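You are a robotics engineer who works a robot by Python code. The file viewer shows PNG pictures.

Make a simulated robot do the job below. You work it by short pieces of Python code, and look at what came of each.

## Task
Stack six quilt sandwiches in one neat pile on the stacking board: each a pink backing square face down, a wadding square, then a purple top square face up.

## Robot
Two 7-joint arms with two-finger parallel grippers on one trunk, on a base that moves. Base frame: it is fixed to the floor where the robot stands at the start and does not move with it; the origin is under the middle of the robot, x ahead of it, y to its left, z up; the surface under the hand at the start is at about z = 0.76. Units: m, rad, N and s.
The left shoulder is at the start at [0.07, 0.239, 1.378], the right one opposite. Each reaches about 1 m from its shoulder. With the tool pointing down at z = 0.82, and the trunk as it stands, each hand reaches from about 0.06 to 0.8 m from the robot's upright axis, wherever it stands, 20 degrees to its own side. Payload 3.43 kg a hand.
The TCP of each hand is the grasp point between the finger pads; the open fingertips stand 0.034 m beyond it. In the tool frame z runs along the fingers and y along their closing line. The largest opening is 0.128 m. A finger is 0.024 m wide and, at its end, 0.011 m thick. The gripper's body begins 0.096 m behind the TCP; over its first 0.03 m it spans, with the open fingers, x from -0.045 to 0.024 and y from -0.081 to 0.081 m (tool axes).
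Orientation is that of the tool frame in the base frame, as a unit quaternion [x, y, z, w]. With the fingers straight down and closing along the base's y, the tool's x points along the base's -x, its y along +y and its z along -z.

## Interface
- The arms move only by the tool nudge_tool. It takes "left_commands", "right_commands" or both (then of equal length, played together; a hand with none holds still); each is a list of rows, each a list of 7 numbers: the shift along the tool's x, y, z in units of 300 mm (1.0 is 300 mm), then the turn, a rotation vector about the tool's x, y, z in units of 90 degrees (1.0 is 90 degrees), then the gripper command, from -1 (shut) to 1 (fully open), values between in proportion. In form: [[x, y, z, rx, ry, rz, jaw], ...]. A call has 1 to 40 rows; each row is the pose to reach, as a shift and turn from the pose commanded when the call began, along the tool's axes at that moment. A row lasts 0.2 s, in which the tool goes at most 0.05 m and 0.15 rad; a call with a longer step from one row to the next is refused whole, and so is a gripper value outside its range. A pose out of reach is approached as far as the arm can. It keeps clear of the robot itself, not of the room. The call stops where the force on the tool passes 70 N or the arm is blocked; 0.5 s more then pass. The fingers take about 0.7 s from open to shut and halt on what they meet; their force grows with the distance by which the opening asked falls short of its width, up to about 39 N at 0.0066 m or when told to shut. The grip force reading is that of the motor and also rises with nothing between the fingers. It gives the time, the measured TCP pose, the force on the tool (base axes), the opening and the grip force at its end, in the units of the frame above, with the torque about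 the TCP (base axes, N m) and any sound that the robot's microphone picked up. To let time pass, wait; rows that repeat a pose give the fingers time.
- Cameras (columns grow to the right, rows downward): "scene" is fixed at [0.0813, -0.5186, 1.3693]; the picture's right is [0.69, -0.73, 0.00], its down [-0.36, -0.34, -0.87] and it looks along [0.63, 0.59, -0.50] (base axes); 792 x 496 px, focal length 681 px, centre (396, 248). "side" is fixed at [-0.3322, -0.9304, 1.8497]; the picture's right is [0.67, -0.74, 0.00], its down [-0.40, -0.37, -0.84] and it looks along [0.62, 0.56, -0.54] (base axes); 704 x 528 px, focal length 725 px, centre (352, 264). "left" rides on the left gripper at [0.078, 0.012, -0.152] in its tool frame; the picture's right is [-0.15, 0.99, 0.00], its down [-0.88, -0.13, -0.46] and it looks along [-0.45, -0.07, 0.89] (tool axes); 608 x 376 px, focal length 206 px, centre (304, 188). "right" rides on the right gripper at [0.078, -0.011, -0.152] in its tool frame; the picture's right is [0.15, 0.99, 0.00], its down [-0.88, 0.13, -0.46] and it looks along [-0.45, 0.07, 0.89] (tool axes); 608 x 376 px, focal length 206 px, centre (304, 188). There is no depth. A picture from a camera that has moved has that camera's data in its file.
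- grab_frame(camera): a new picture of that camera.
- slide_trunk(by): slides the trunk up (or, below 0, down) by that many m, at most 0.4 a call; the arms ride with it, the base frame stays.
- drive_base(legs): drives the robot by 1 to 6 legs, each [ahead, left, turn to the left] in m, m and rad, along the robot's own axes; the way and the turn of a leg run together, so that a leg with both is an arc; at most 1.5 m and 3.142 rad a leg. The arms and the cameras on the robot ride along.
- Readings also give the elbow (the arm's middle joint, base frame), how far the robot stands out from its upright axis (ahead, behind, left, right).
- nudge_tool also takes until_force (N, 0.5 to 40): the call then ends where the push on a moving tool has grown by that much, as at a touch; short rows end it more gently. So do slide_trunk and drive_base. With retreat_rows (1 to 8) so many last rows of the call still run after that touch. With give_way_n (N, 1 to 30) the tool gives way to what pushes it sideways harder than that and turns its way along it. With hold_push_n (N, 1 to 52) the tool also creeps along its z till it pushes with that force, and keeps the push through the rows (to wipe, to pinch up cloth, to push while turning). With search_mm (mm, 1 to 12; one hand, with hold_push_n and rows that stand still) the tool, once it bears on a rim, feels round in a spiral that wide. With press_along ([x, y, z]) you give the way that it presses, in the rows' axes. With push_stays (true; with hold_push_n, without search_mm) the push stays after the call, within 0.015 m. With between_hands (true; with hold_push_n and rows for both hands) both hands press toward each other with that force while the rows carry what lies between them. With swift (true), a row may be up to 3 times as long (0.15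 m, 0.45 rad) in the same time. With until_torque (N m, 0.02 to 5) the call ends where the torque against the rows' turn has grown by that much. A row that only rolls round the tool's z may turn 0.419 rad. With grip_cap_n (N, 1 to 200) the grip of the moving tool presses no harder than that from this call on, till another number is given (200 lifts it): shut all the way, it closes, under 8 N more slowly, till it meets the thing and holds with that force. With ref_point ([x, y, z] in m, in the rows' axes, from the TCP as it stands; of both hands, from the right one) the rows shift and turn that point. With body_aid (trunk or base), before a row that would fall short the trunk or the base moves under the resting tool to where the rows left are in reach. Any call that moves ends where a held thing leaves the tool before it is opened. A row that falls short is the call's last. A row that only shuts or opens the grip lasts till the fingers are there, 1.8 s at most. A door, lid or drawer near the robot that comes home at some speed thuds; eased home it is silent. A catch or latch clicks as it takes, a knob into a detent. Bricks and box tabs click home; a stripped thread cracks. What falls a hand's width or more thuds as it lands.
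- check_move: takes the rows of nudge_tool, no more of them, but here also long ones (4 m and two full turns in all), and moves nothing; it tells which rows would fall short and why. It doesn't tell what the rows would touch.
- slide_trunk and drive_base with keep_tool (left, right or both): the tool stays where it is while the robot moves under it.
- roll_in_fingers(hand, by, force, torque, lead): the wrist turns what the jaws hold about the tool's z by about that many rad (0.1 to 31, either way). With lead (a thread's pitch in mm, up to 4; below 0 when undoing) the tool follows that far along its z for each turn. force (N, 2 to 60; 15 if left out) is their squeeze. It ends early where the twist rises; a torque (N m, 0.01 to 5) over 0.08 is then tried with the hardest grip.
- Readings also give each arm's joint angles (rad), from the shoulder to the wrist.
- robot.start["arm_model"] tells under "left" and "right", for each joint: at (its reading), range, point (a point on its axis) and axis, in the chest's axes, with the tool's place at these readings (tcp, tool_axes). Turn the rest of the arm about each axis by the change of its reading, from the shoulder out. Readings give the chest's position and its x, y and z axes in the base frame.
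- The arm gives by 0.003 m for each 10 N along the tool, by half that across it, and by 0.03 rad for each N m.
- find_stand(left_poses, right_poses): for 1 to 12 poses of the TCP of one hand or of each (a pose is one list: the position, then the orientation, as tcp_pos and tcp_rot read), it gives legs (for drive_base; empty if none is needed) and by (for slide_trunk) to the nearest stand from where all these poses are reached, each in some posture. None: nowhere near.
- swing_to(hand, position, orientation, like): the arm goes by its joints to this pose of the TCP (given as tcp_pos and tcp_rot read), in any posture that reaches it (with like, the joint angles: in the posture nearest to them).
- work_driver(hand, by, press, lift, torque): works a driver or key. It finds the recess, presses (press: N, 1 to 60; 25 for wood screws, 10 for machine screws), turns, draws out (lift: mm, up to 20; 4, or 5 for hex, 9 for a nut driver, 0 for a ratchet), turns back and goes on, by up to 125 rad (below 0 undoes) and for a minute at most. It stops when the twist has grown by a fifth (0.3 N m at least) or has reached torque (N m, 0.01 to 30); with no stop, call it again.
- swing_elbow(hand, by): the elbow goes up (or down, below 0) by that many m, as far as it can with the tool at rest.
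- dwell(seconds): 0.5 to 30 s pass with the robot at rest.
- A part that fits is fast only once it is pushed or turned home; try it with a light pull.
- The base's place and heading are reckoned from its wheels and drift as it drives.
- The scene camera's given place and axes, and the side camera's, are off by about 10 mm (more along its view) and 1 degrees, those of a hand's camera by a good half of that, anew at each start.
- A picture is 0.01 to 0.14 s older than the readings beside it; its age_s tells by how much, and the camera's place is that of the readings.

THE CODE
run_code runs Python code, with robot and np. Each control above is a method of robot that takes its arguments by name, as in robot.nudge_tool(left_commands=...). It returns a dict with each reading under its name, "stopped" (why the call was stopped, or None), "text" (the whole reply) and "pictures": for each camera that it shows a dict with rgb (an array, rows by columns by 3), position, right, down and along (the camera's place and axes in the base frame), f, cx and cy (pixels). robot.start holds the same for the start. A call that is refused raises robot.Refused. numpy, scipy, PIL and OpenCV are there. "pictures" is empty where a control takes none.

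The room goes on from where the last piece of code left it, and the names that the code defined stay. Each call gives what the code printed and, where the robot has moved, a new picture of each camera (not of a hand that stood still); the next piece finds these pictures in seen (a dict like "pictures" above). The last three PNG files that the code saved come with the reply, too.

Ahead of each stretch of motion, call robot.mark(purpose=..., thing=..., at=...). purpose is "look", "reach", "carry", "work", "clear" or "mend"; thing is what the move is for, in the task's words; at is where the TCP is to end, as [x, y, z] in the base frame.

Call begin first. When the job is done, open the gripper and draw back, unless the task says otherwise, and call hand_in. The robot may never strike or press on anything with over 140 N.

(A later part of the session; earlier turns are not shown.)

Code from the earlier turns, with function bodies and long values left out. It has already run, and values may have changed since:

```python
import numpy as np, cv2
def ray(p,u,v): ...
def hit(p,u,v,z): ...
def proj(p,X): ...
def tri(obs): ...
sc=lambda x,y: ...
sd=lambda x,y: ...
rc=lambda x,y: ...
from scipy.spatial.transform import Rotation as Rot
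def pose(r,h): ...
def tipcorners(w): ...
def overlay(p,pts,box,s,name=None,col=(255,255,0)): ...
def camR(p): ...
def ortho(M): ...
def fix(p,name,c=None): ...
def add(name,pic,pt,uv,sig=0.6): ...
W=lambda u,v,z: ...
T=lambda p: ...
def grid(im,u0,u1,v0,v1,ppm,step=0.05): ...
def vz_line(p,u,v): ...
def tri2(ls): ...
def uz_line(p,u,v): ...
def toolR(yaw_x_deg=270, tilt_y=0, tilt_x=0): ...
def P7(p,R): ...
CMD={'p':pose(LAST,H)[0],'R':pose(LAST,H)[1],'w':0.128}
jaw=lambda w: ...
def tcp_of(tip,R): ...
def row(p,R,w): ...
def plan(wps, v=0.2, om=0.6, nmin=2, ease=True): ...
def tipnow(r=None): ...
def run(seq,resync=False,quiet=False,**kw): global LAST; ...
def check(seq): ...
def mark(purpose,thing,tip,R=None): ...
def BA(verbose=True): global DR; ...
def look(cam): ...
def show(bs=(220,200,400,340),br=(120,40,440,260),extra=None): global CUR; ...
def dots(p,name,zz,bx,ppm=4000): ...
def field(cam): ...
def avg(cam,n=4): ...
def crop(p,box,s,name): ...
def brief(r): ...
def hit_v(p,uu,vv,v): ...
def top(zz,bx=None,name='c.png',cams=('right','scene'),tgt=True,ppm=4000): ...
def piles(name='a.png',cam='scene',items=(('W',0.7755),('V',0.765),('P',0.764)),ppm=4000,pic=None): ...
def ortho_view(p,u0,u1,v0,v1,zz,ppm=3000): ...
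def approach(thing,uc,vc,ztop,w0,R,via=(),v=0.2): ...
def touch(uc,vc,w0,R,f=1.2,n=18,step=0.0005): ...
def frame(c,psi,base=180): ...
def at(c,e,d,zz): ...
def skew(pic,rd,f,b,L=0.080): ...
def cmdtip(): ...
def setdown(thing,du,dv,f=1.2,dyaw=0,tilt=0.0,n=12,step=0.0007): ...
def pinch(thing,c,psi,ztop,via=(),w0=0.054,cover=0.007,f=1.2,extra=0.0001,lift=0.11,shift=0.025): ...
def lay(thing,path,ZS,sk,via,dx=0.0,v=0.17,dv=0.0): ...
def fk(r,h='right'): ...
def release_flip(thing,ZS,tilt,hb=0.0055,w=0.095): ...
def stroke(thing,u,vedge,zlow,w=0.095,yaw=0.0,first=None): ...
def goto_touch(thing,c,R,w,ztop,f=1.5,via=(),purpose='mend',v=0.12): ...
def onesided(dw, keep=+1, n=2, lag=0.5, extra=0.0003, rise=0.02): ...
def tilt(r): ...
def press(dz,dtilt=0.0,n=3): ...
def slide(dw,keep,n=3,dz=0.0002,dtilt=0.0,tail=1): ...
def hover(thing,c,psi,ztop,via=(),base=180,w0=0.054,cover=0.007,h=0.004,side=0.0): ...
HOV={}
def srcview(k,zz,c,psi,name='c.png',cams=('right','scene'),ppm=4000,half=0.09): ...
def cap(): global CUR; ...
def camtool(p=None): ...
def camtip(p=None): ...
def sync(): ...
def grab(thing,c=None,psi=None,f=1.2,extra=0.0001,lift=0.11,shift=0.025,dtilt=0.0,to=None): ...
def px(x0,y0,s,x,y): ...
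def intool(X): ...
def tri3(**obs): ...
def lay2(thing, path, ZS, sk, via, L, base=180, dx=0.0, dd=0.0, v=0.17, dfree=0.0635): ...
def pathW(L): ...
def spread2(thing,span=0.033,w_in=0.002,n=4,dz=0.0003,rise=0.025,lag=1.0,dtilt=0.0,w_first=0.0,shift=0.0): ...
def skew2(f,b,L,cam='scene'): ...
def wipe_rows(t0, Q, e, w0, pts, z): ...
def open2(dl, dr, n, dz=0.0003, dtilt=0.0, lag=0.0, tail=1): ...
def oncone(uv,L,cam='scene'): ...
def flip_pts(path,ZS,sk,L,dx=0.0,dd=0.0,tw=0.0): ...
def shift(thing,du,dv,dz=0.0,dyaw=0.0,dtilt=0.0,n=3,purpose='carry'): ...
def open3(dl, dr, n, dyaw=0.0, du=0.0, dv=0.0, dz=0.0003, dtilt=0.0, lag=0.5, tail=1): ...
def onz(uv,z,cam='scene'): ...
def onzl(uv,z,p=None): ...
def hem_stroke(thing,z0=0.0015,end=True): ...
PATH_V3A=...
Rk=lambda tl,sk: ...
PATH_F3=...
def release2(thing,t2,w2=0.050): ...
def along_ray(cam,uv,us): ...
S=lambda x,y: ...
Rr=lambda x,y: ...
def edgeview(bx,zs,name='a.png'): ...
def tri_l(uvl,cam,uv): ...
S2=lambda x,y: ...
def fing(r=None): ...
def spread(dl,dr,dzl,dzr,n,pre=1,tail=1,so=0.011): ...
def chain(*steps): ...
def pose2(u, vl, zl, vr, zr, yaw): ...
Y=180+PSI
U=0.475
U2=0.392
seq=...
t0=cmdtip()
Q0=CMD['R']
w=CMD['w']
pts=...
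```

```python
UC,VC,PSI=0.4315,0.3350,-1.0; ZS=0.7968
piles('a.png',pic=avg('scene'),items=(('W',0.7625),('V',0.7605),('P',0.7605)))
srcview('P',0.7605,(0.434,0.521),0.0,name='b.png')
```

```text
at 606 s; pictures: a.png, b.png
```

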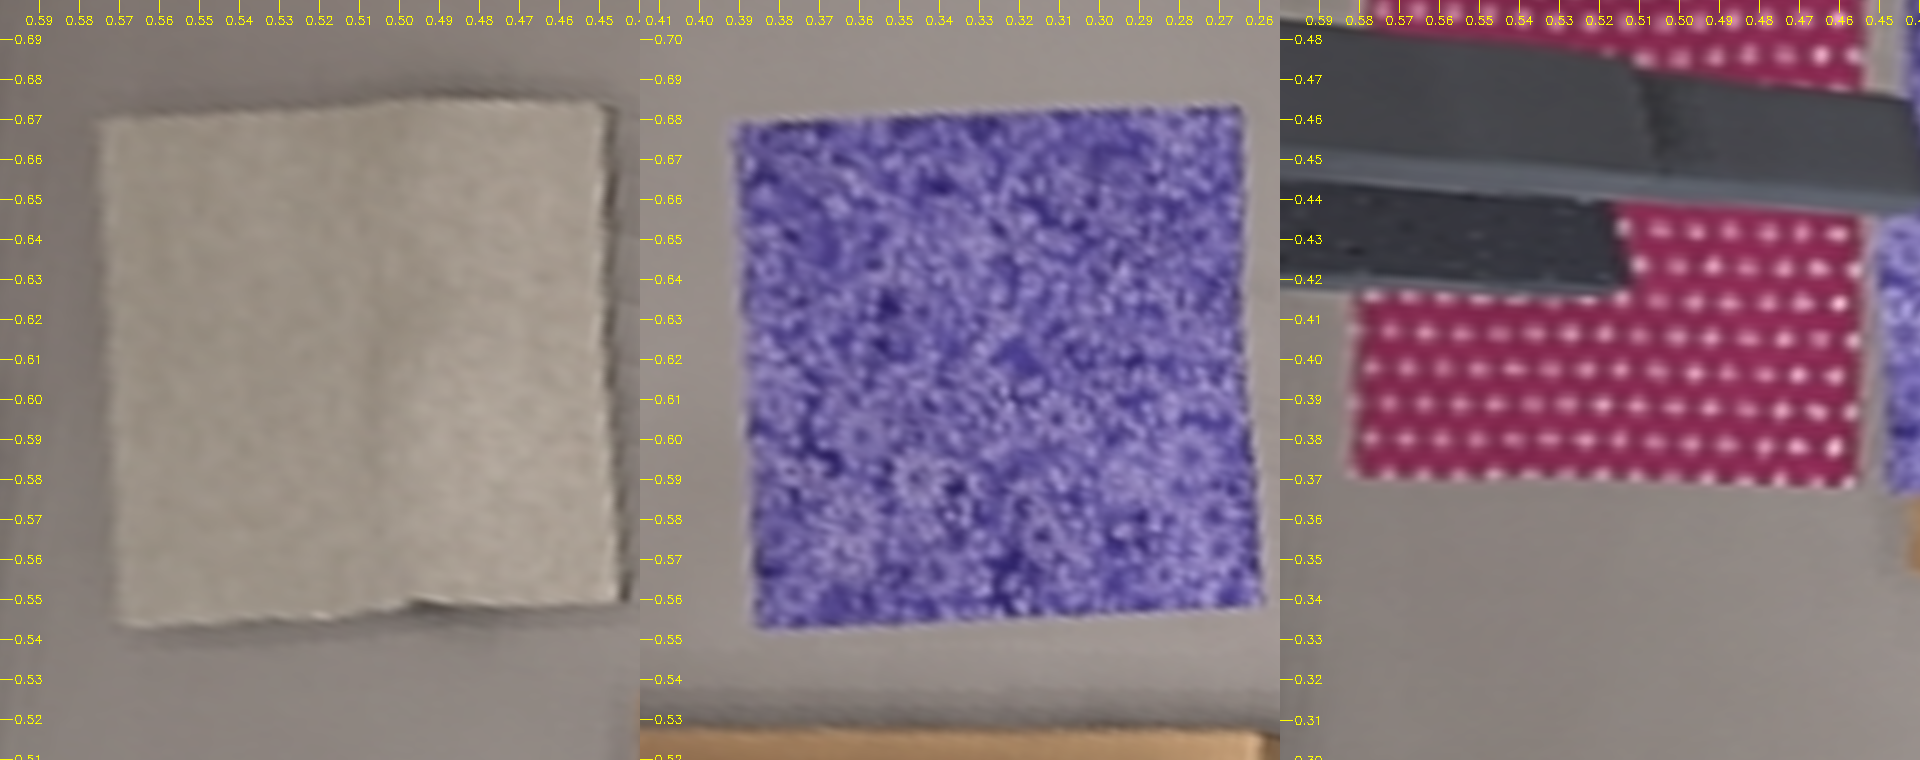

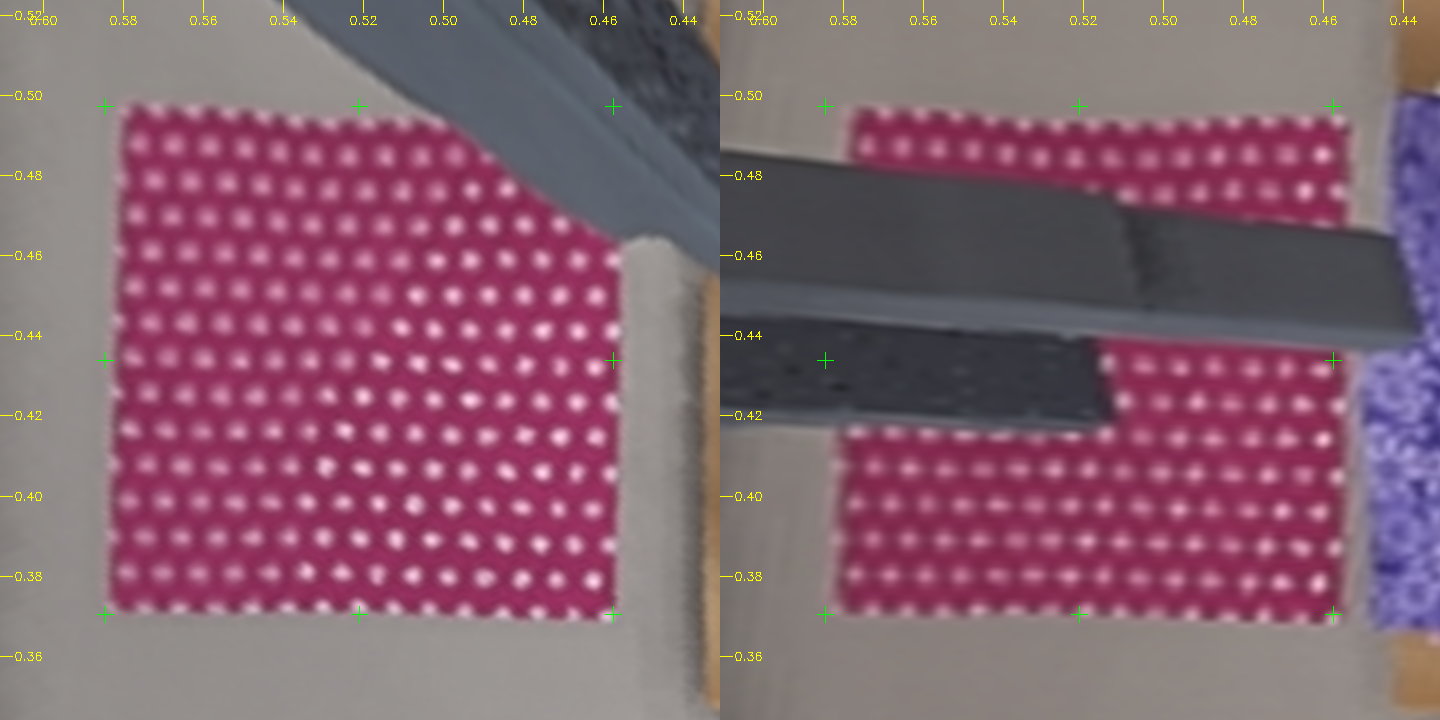

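```python
hover('pink backing square',(0.4305,0.5185),-1.3,0.7610,via=[((0.447,0.44,0.85),toolR(240)),((0.461,0.512,0.805),toolR(266))],base=270,w0=0.044,cover=0.010,h=0.004)
cap(); srcview('P',0.7605,(0.433,0.5185),-1.3,name='c.png'); crop(CUR['right'],(170,60,450,270),4.5,'b.png'); print(camtip())
```

```text
t 609.0 tip [0.4594 0.5162 0.7657] F [-0.2  0.1  0.6] w 0.0444 g 0.1 elb [0.59 0.27 1.23] chz 1.3735 stop  []
aim [0.462  0.5178 0.761 ] tilt (np.float64(0.05), np.float64(-0.15))
[0.46108366 0.51454895 0.76646663]
at 609 s; pictures: scene, right, side, c.png, b.png
```

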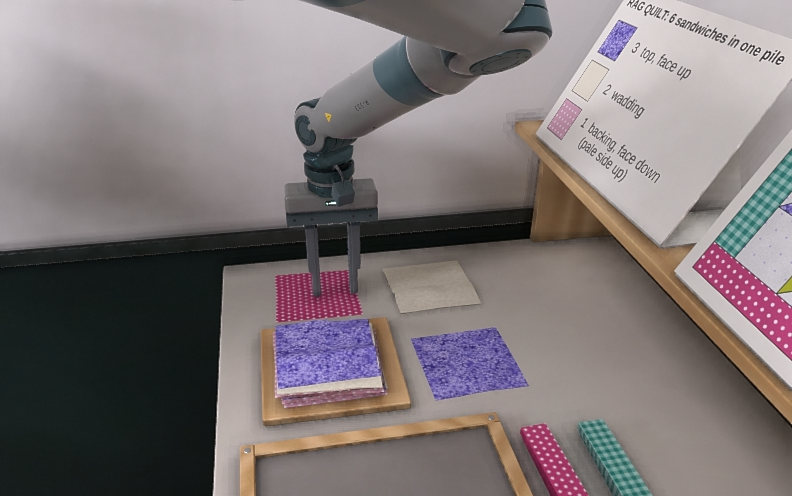

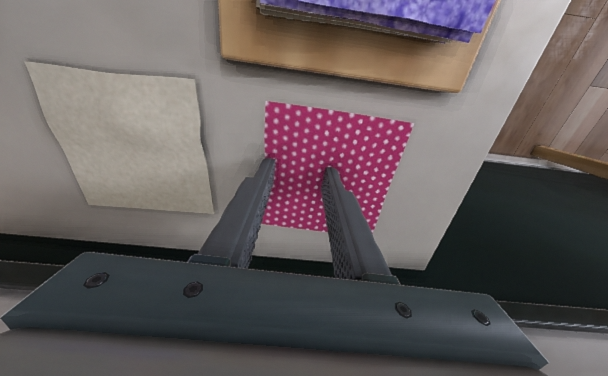

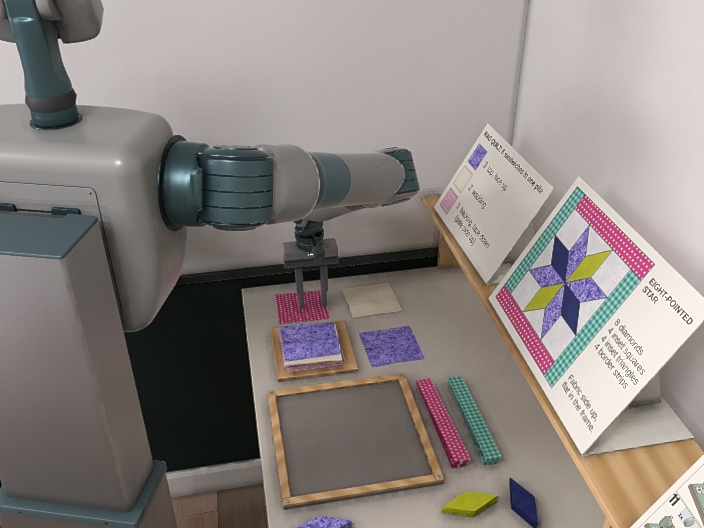

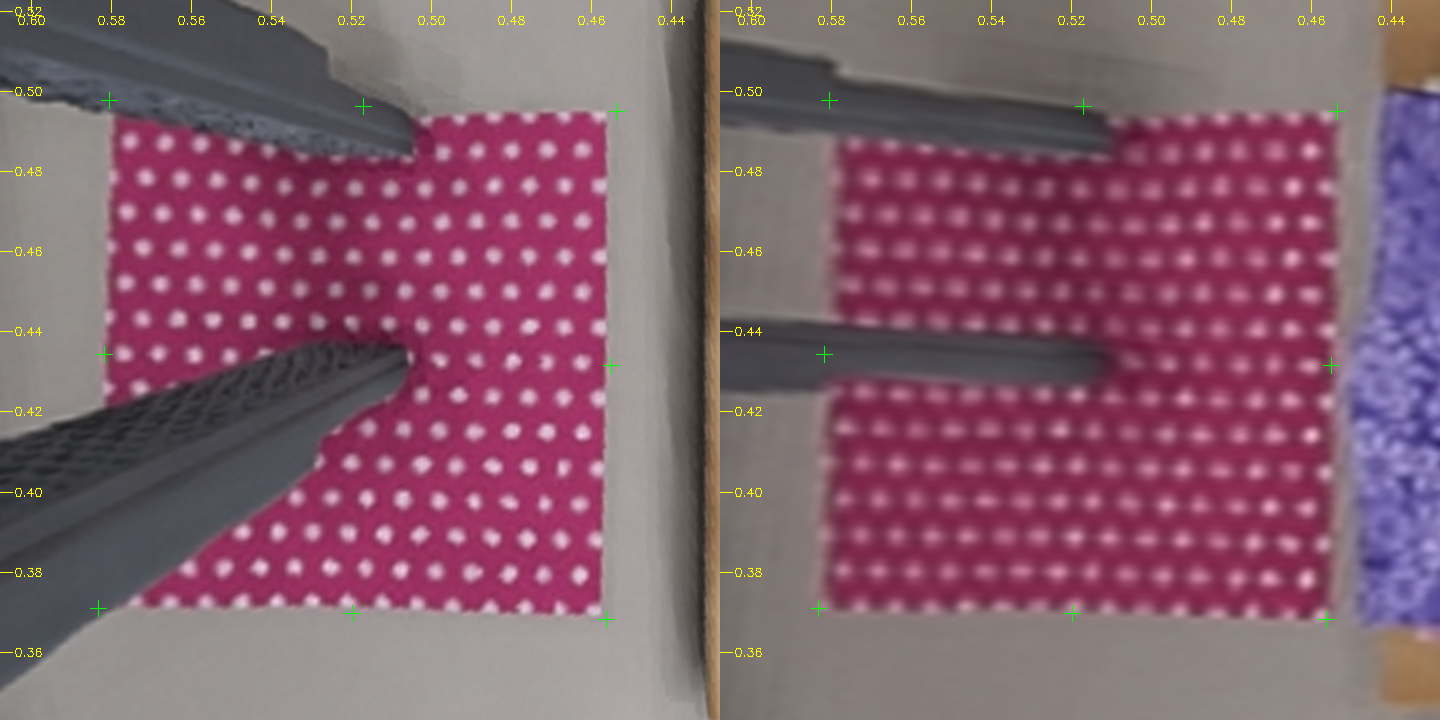

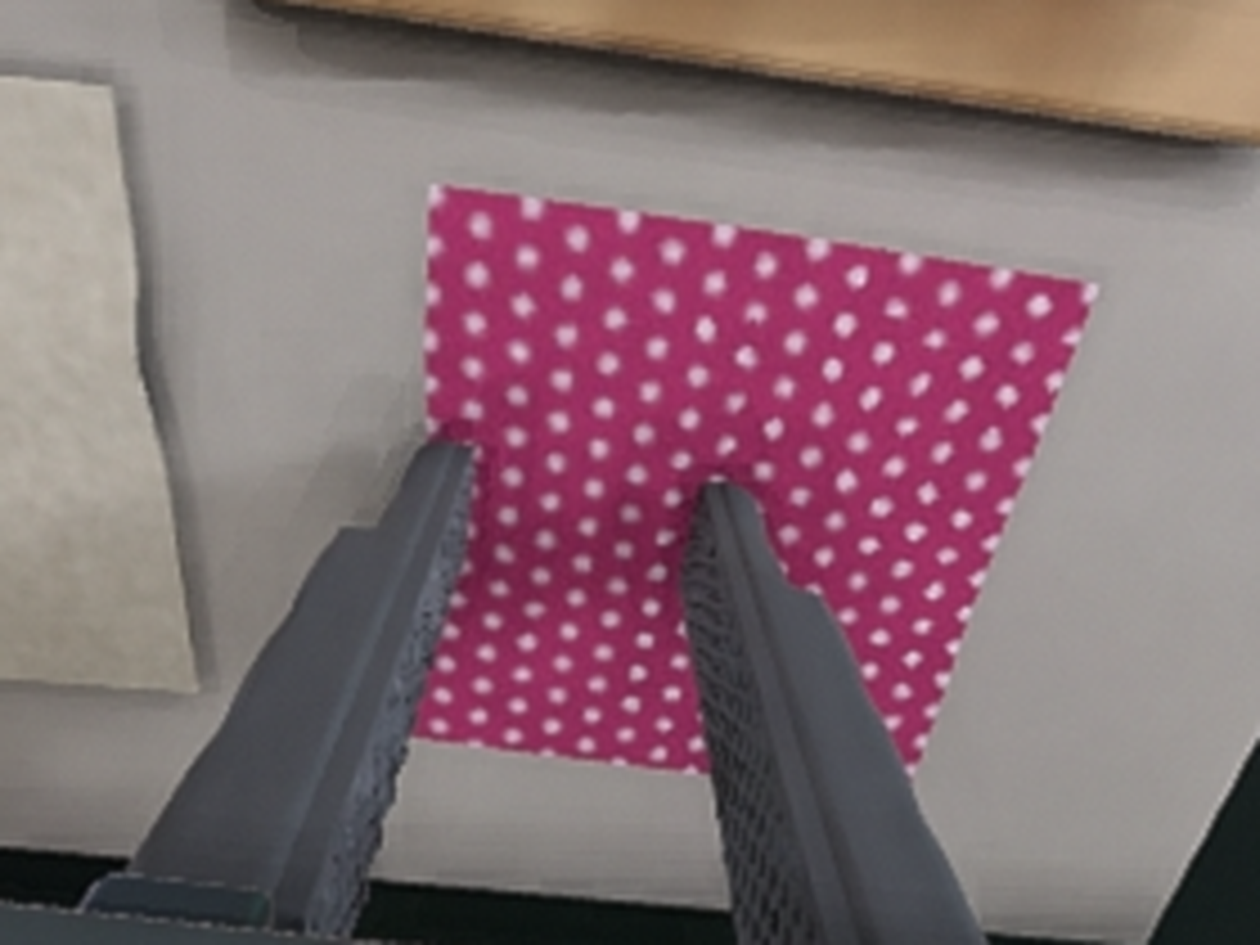

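```python
HOV['w0']=0.040
ok=grab('pink backing square',(0.4300,0.5185),-1.3,f=3.0,extra=0.0004,lift=0,dtilt=-0.12); print(ok)
cap(); srcview('P',0.7605,(0.433,0.5185),-1.3,name='c.png'); crop(CUR['right'],(170,60,450,270),4.5,'b.png'); crop(CUR['scene'],(260,250,380,335),9,'a.png'); print(camtip())
```

```text
t 611.6 tip [0.4645 0.5207 0.7618] F [0.44 0.08 0.7 ] w 0.0404 g 0.1 elb [0.58 0.27 1.23] chz 1.3735 stop stopped in row 11 (right hand): the force on the tool changed by as mu []
tilt (np.float64(0.26), np.float64(-0.25))
t 618.6 tip [0.4643 0.5207 0.7616] F [-0.02 -0.64  3.  ] w 0.0 g 0.6 elb [0.59 0.27 1.23] chz 1.3735 stop  []
EMPTY
False
[0.46395    0.52066785 0.76206617]
at 619 s; pictures: scene, right, side, c.png, b.png, a.png
```

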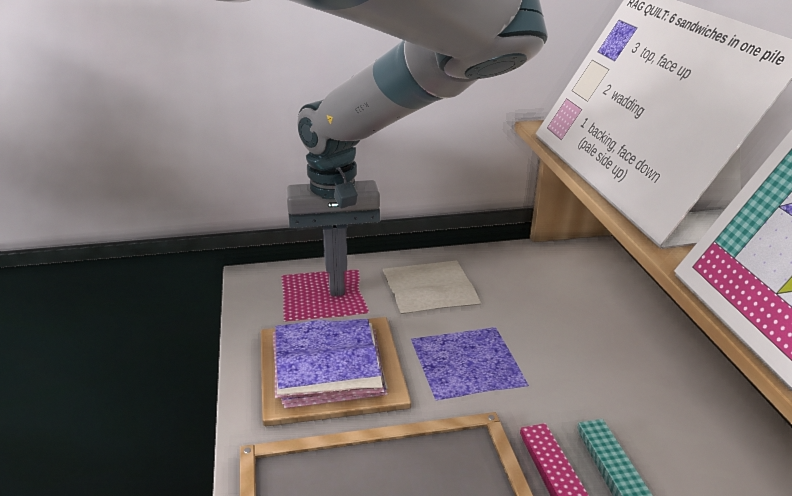

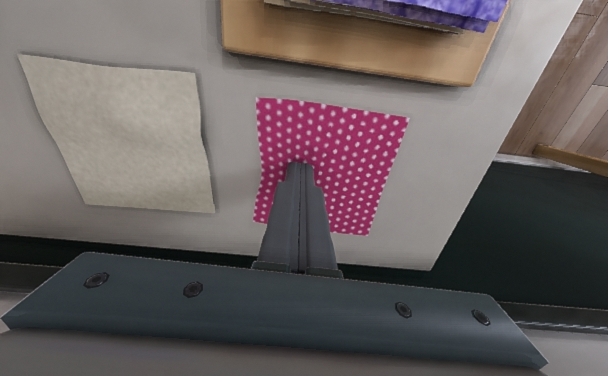

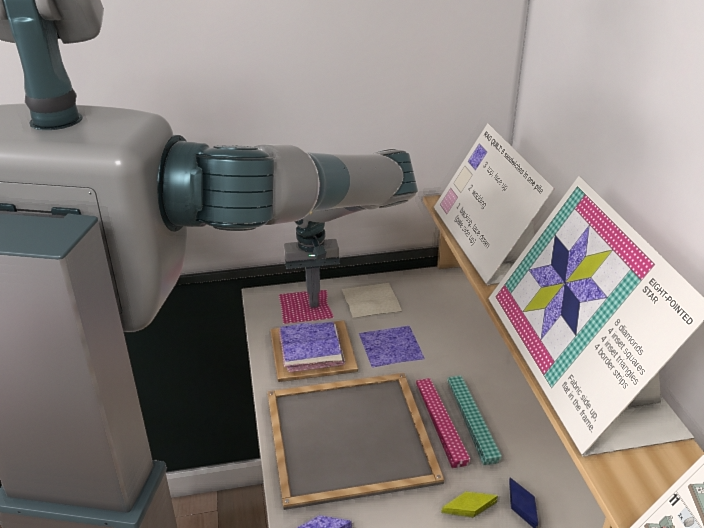

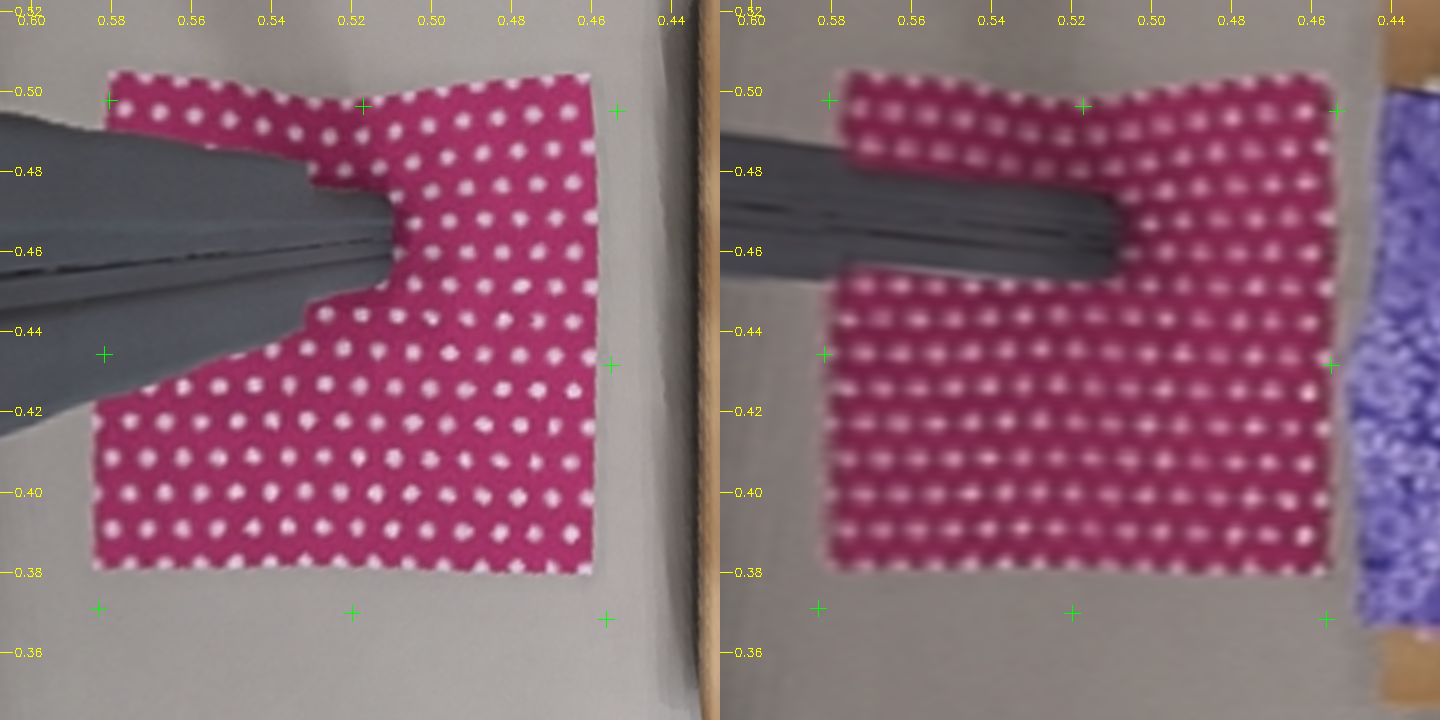

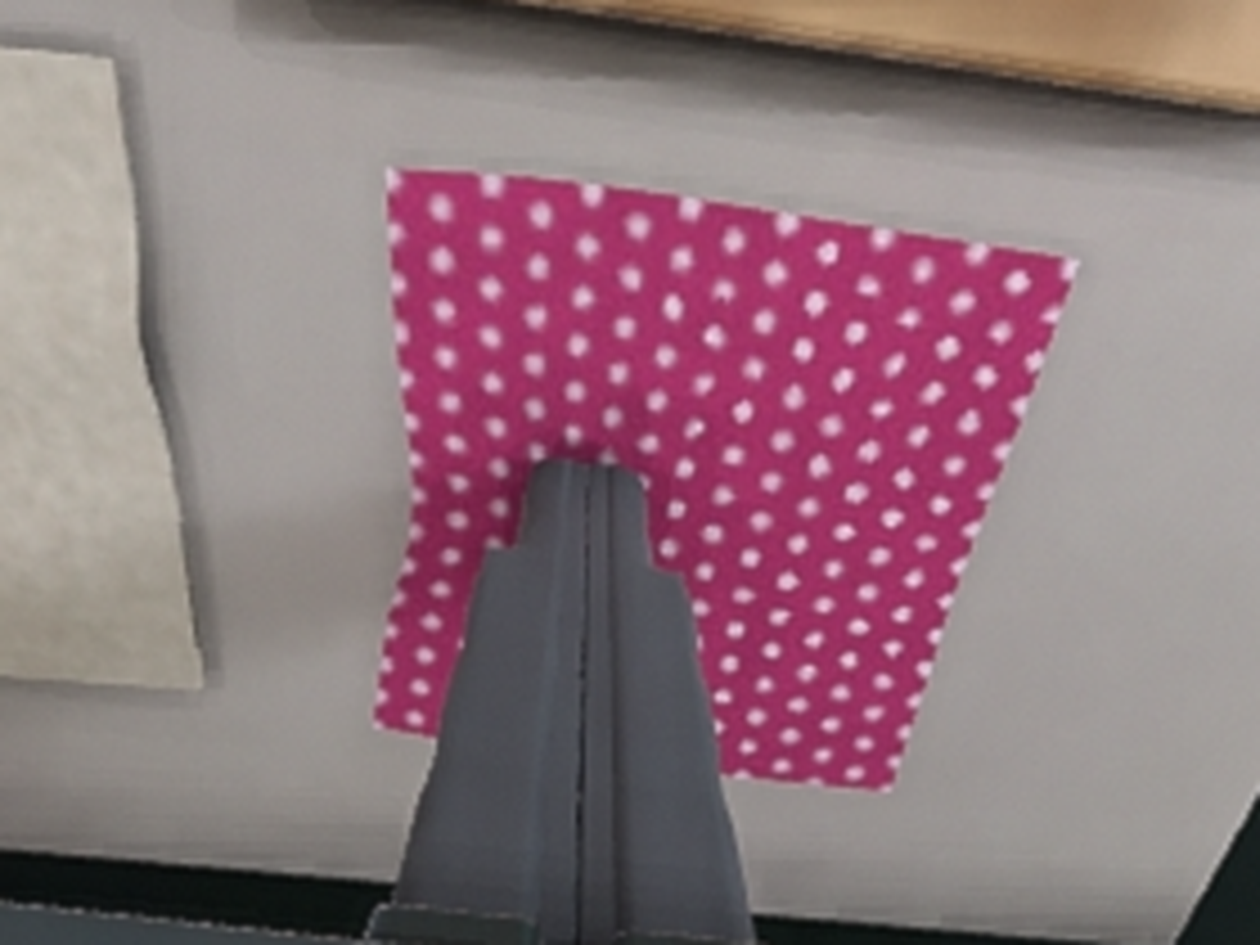

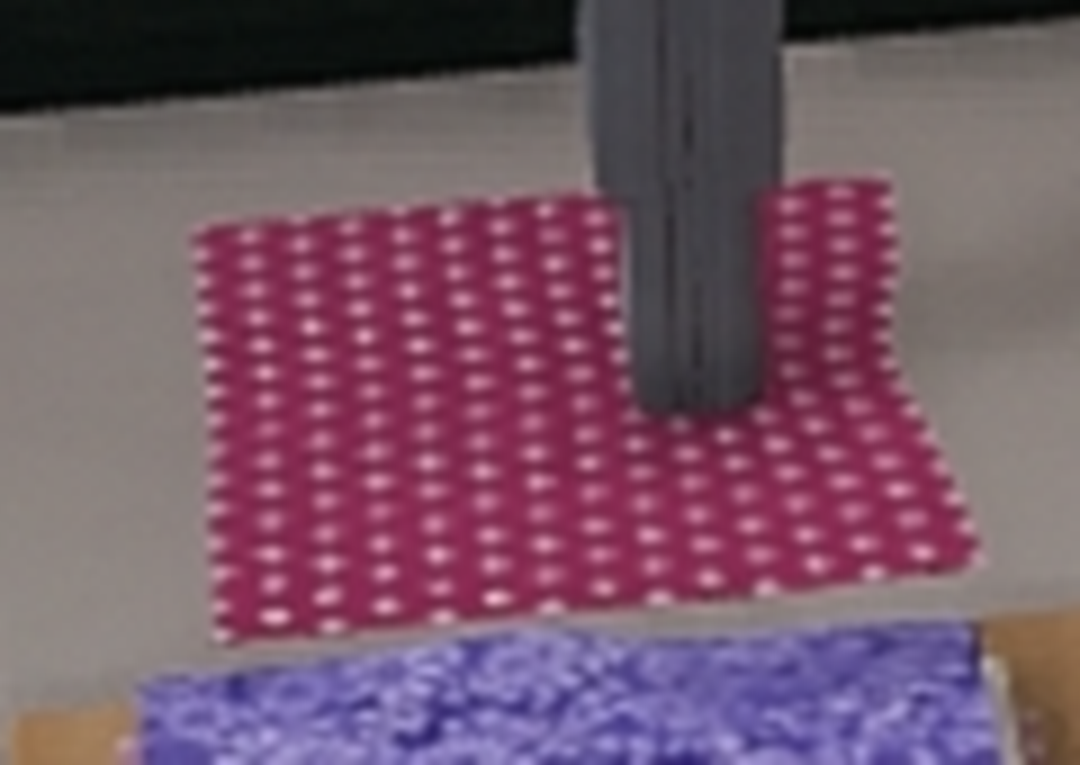

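```python
t0=cmdtip(); Q=toolR(270-1.0,tilt_x=-0.1); Q0=CMD['R']
mark('mend','pink backing square',(0.4705,0.5195,0.765),Q)
seq=[(tcp_of(t0+[0,0,-0.0002*(k%2)],Q0),Q0,w) for k,w in enumerate((0.003,0.006,0.009,0.011))]
seq+=[(tcp_of(t0+[0,0,0.003],Q0),Q0,0.011),(tcp_of(t0+[0,0,0.006],Q),Q,0.014),(tcp_of(np.array([0.468,0.519,0.768]),Q),Q,0.030),(tcp_of(np.array([0.4705,0.5185,0.7665]),Q),Q,0.044),(tcp_of(np.array([0.4705,0.5185,0.7655]),Q),Q,0.044)]
r=run(seq); print(tilt(r),camtip())
cap(); srcview('P',0.7605,(0.44,0.5195),-1.0,name='c.png')
```

```text
t 621.2 tip [0.4709 0.5187 0.7647] F [-0.3 -0.1  0.3] w 0.0443 g 0.1 elb [0.59 0.26 1.23] chz 1.3735 stop  []
(np.float64(-0.31), np.float64(0.15)) [0.47151375 0.51767784 0.76459724]
at 621 s; pictures: scene, right, side, c.png
```

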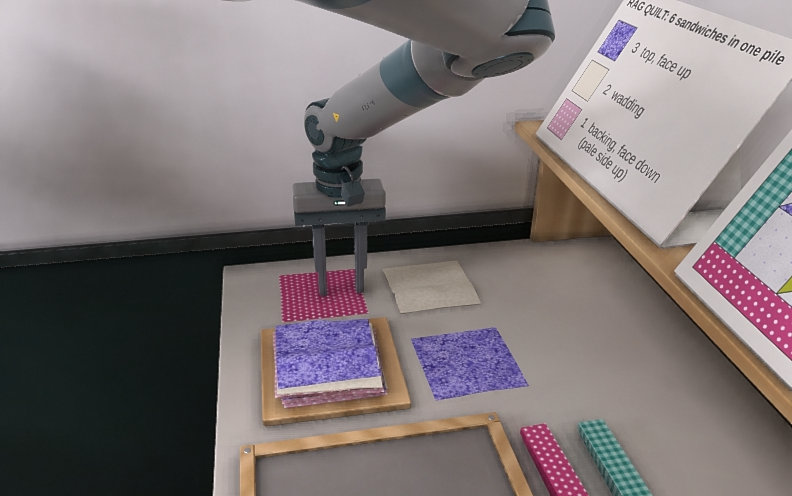

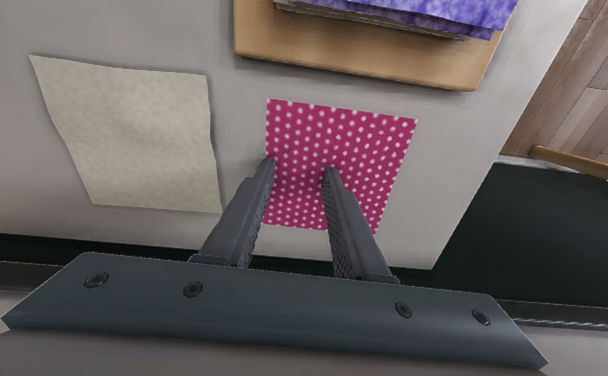

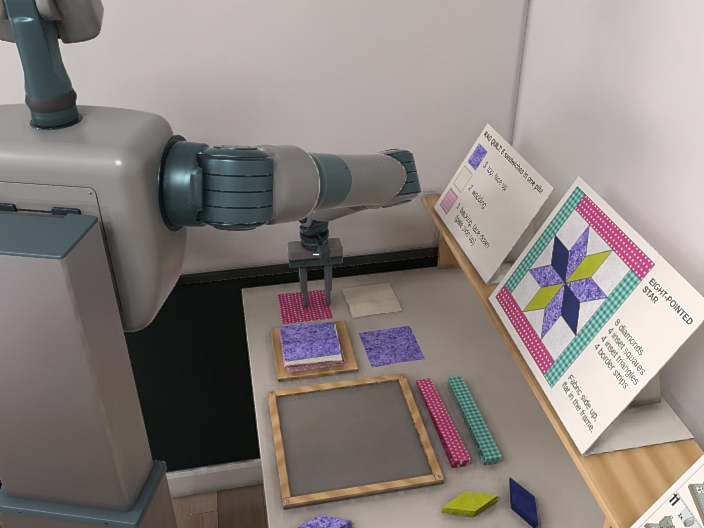

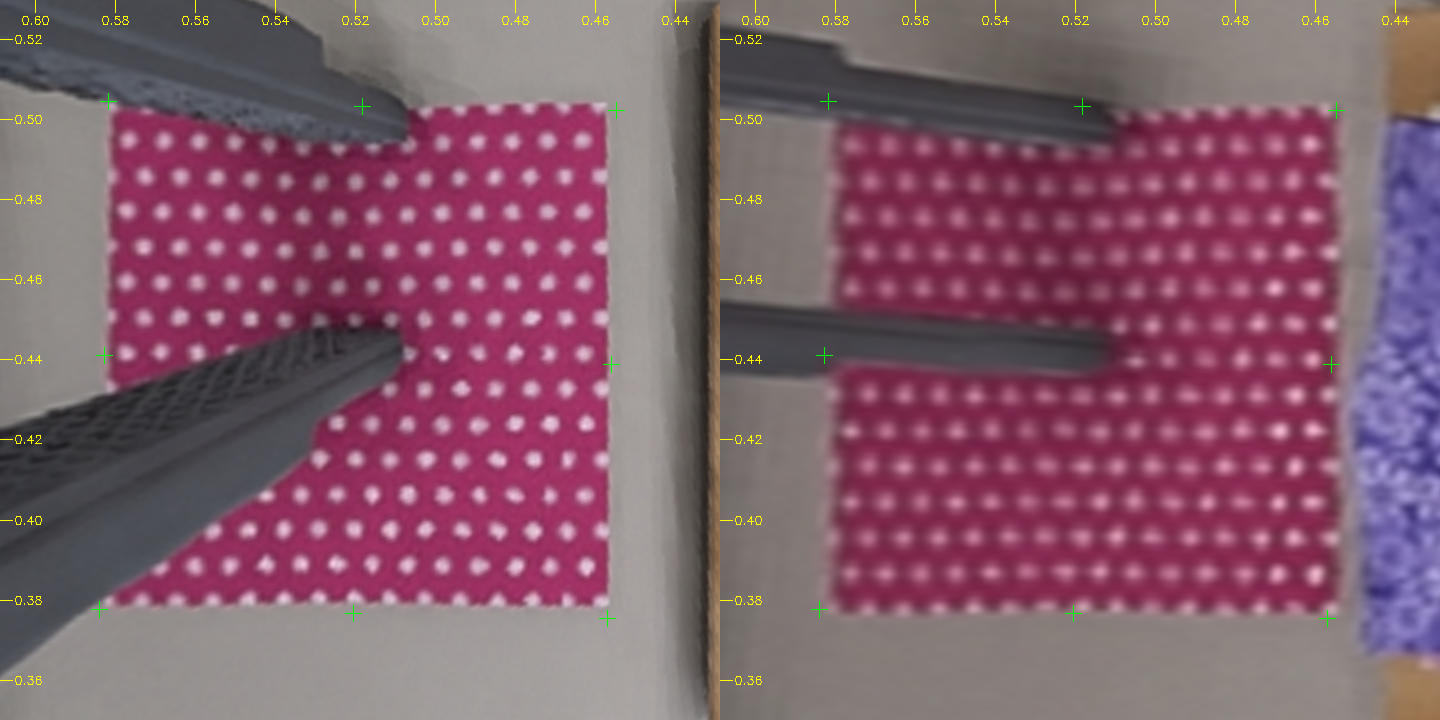

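```python
t0=cmdtip(); Q=toolR(270-0.3,tilt_x=0.0); w=0.044
mark('reach','pink backing square',(t0[0],t0[1],0.761),Q)
r=run([(tcp_of(t0+[-0.001,0.001,-0.001*i],Q),Q,w) for i in (1,2,3,4,5,6,7,7,7)],until_force=16); fing(); print(cmdtip())
```

```text
t 623.2 tip [0.4678 0.519  0.7611] F [-1.38 -1.16  9.7 ] w 0.0434 g 0.2 elb [0.59 0.27 1.22] chz 1.3749 stop  []
+y [0.4424 0.5203 0.7624] -y [0.4968 0.5201 0.7623] tilt (np.float64(-0.05), np.float64(-0.1)) F [ 1.18  1.39 -9.7 ] M [0.07 0.06 0.01]
[0.4695 0.5195 0.7585]
at 623 s; pictures: scene, right, side
```

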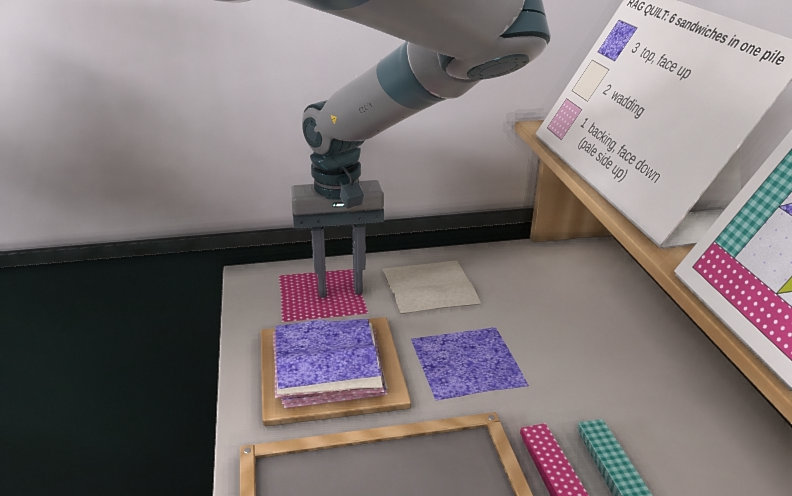

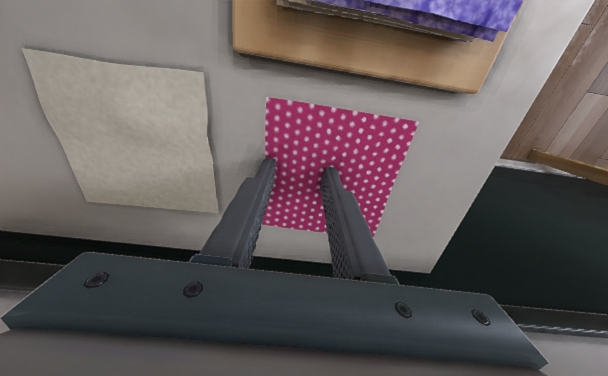

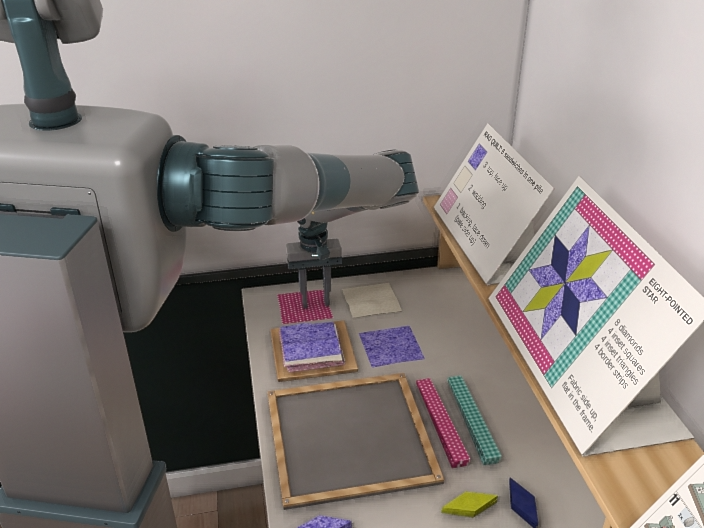

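```python
p=CMD['p'].copy(); Q=CMD['R']@Rot.from_euler('x',0.1,degrees=True).as_matrix()
mark('work','pink backing square',tipnow(),Q)
r=run([(p+[0,0,0.00005*(k%2)],Q,w) for k,w in enumerate((0.038,0.032,0.026))]); fing()
cap(); srcview('P',0.7605,(0.44,0.5195),-0.3,name='c.png'); crop(CUR['scene'],(260,250,380,335),9,'a.png')
```

```text
t 624.1 tip [0.4678 0.5198 0.7611] F [ 0.02 -0.86  7.6 ] w 0.024 g 1.1 elb [0.59 0.27 1.22] chz 1.3748 stop  []
+y [0.4527 0.5194 0.7613] -y [0.4877 0.5192 0.7613] tilt (np.float64(-0.05), np.float64(0.15)) F [ 0.84 -0.02 -7.6 ] M [-0.01 -0.03  0.  ]
at 624 s; pictures: scene, right, side, c.png, a.png
```

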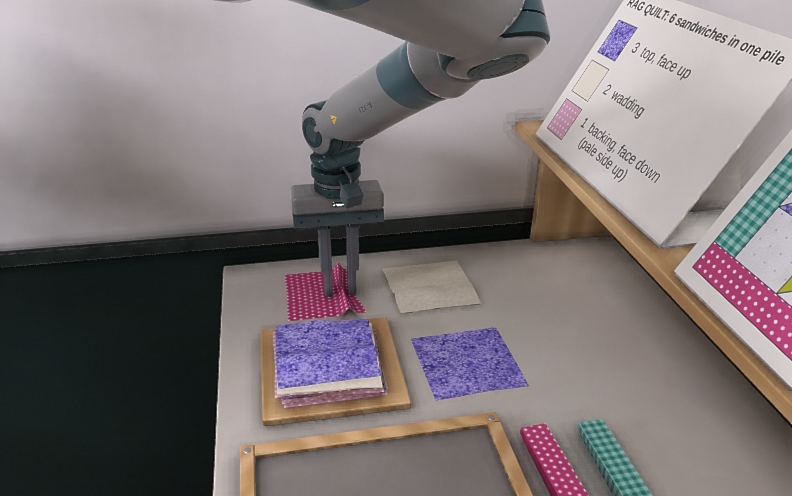

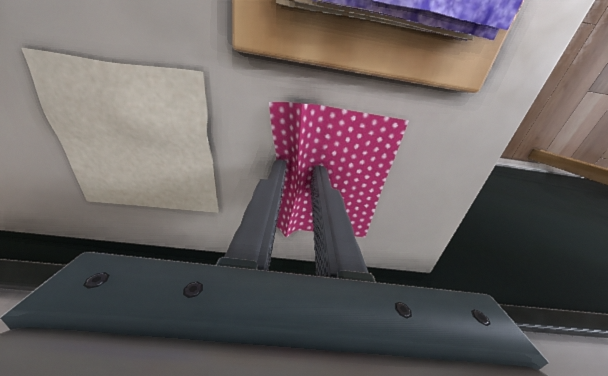

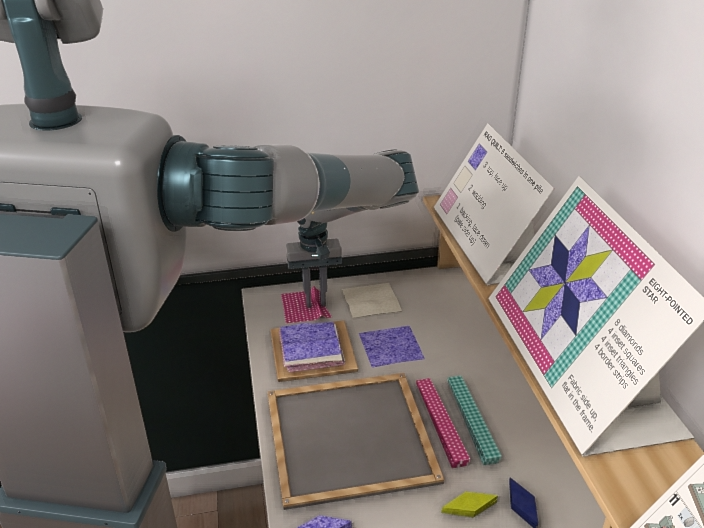

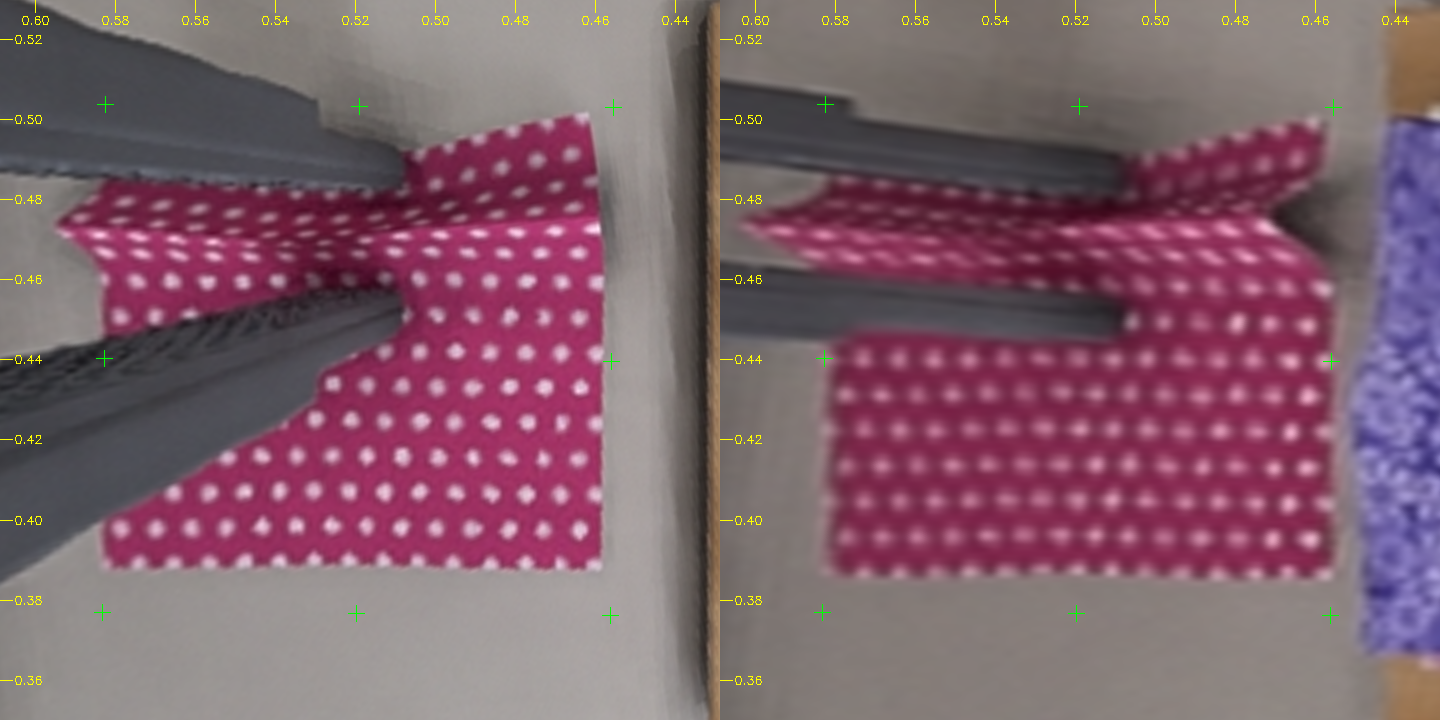

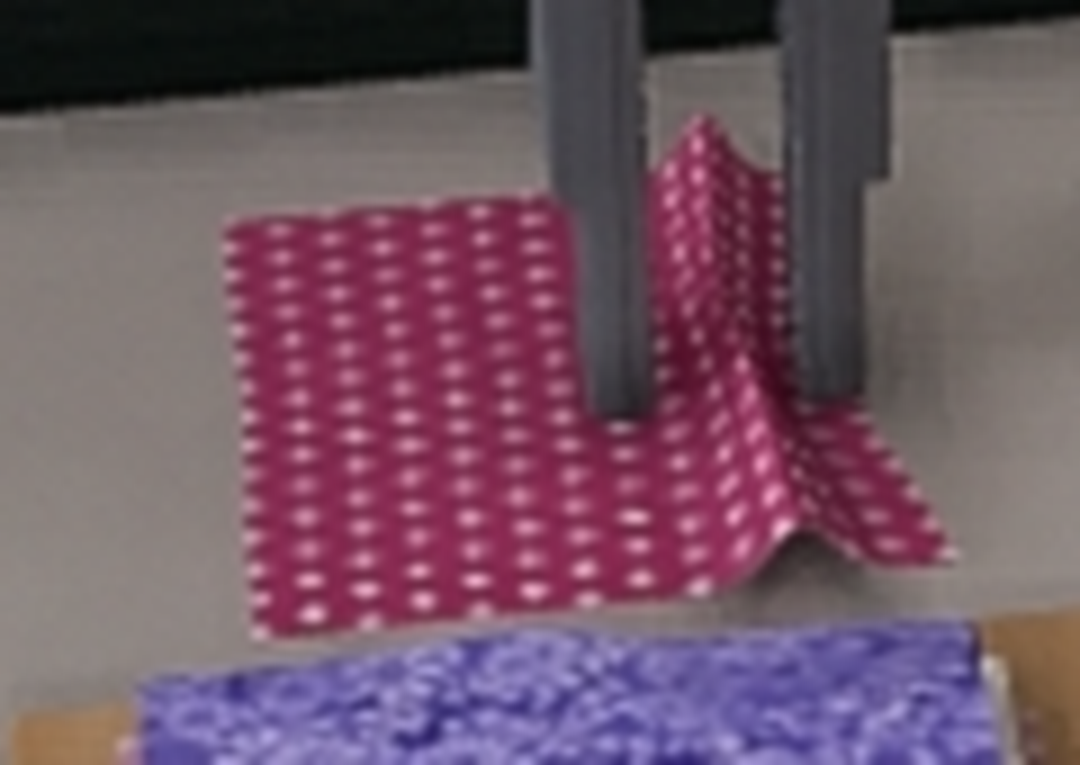

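```python
p=CMD['p'].copy(); Q=CMD['R']
r=run([(p+[0,0,dz],Q,w) for dz,w in ((0.0012,0.021),(0.002,0.014),(0.0023,0.007),(0.0024,0.0),(0.0024,0.0))]); fing()
cap(); srcview('P',0.7605,(0.44,0.5195),-0.3,name='c.png'); crop(CUR['scene'],(260,250,380,335),9,'a.png')
```

```text
t 630.4 tip [0.4681 0.5195 0.7612] F [ 1.  -0.   3.7] w 0.0021 g 39.0 elb [0.59 0.26 1.22] chz 1.3744 stop  []
+y [0.4632 0.52   0.7612] -y [0.4763 0.5199 0.7612] tilt (np.float64(-0.1), np.float64(0.31)) F [-0.02 -0.99 -3.7 ] M [-0.012 -0.016 -0.01 ]
at 630 s; pictures: scene, right, side, c.png, a.png
```

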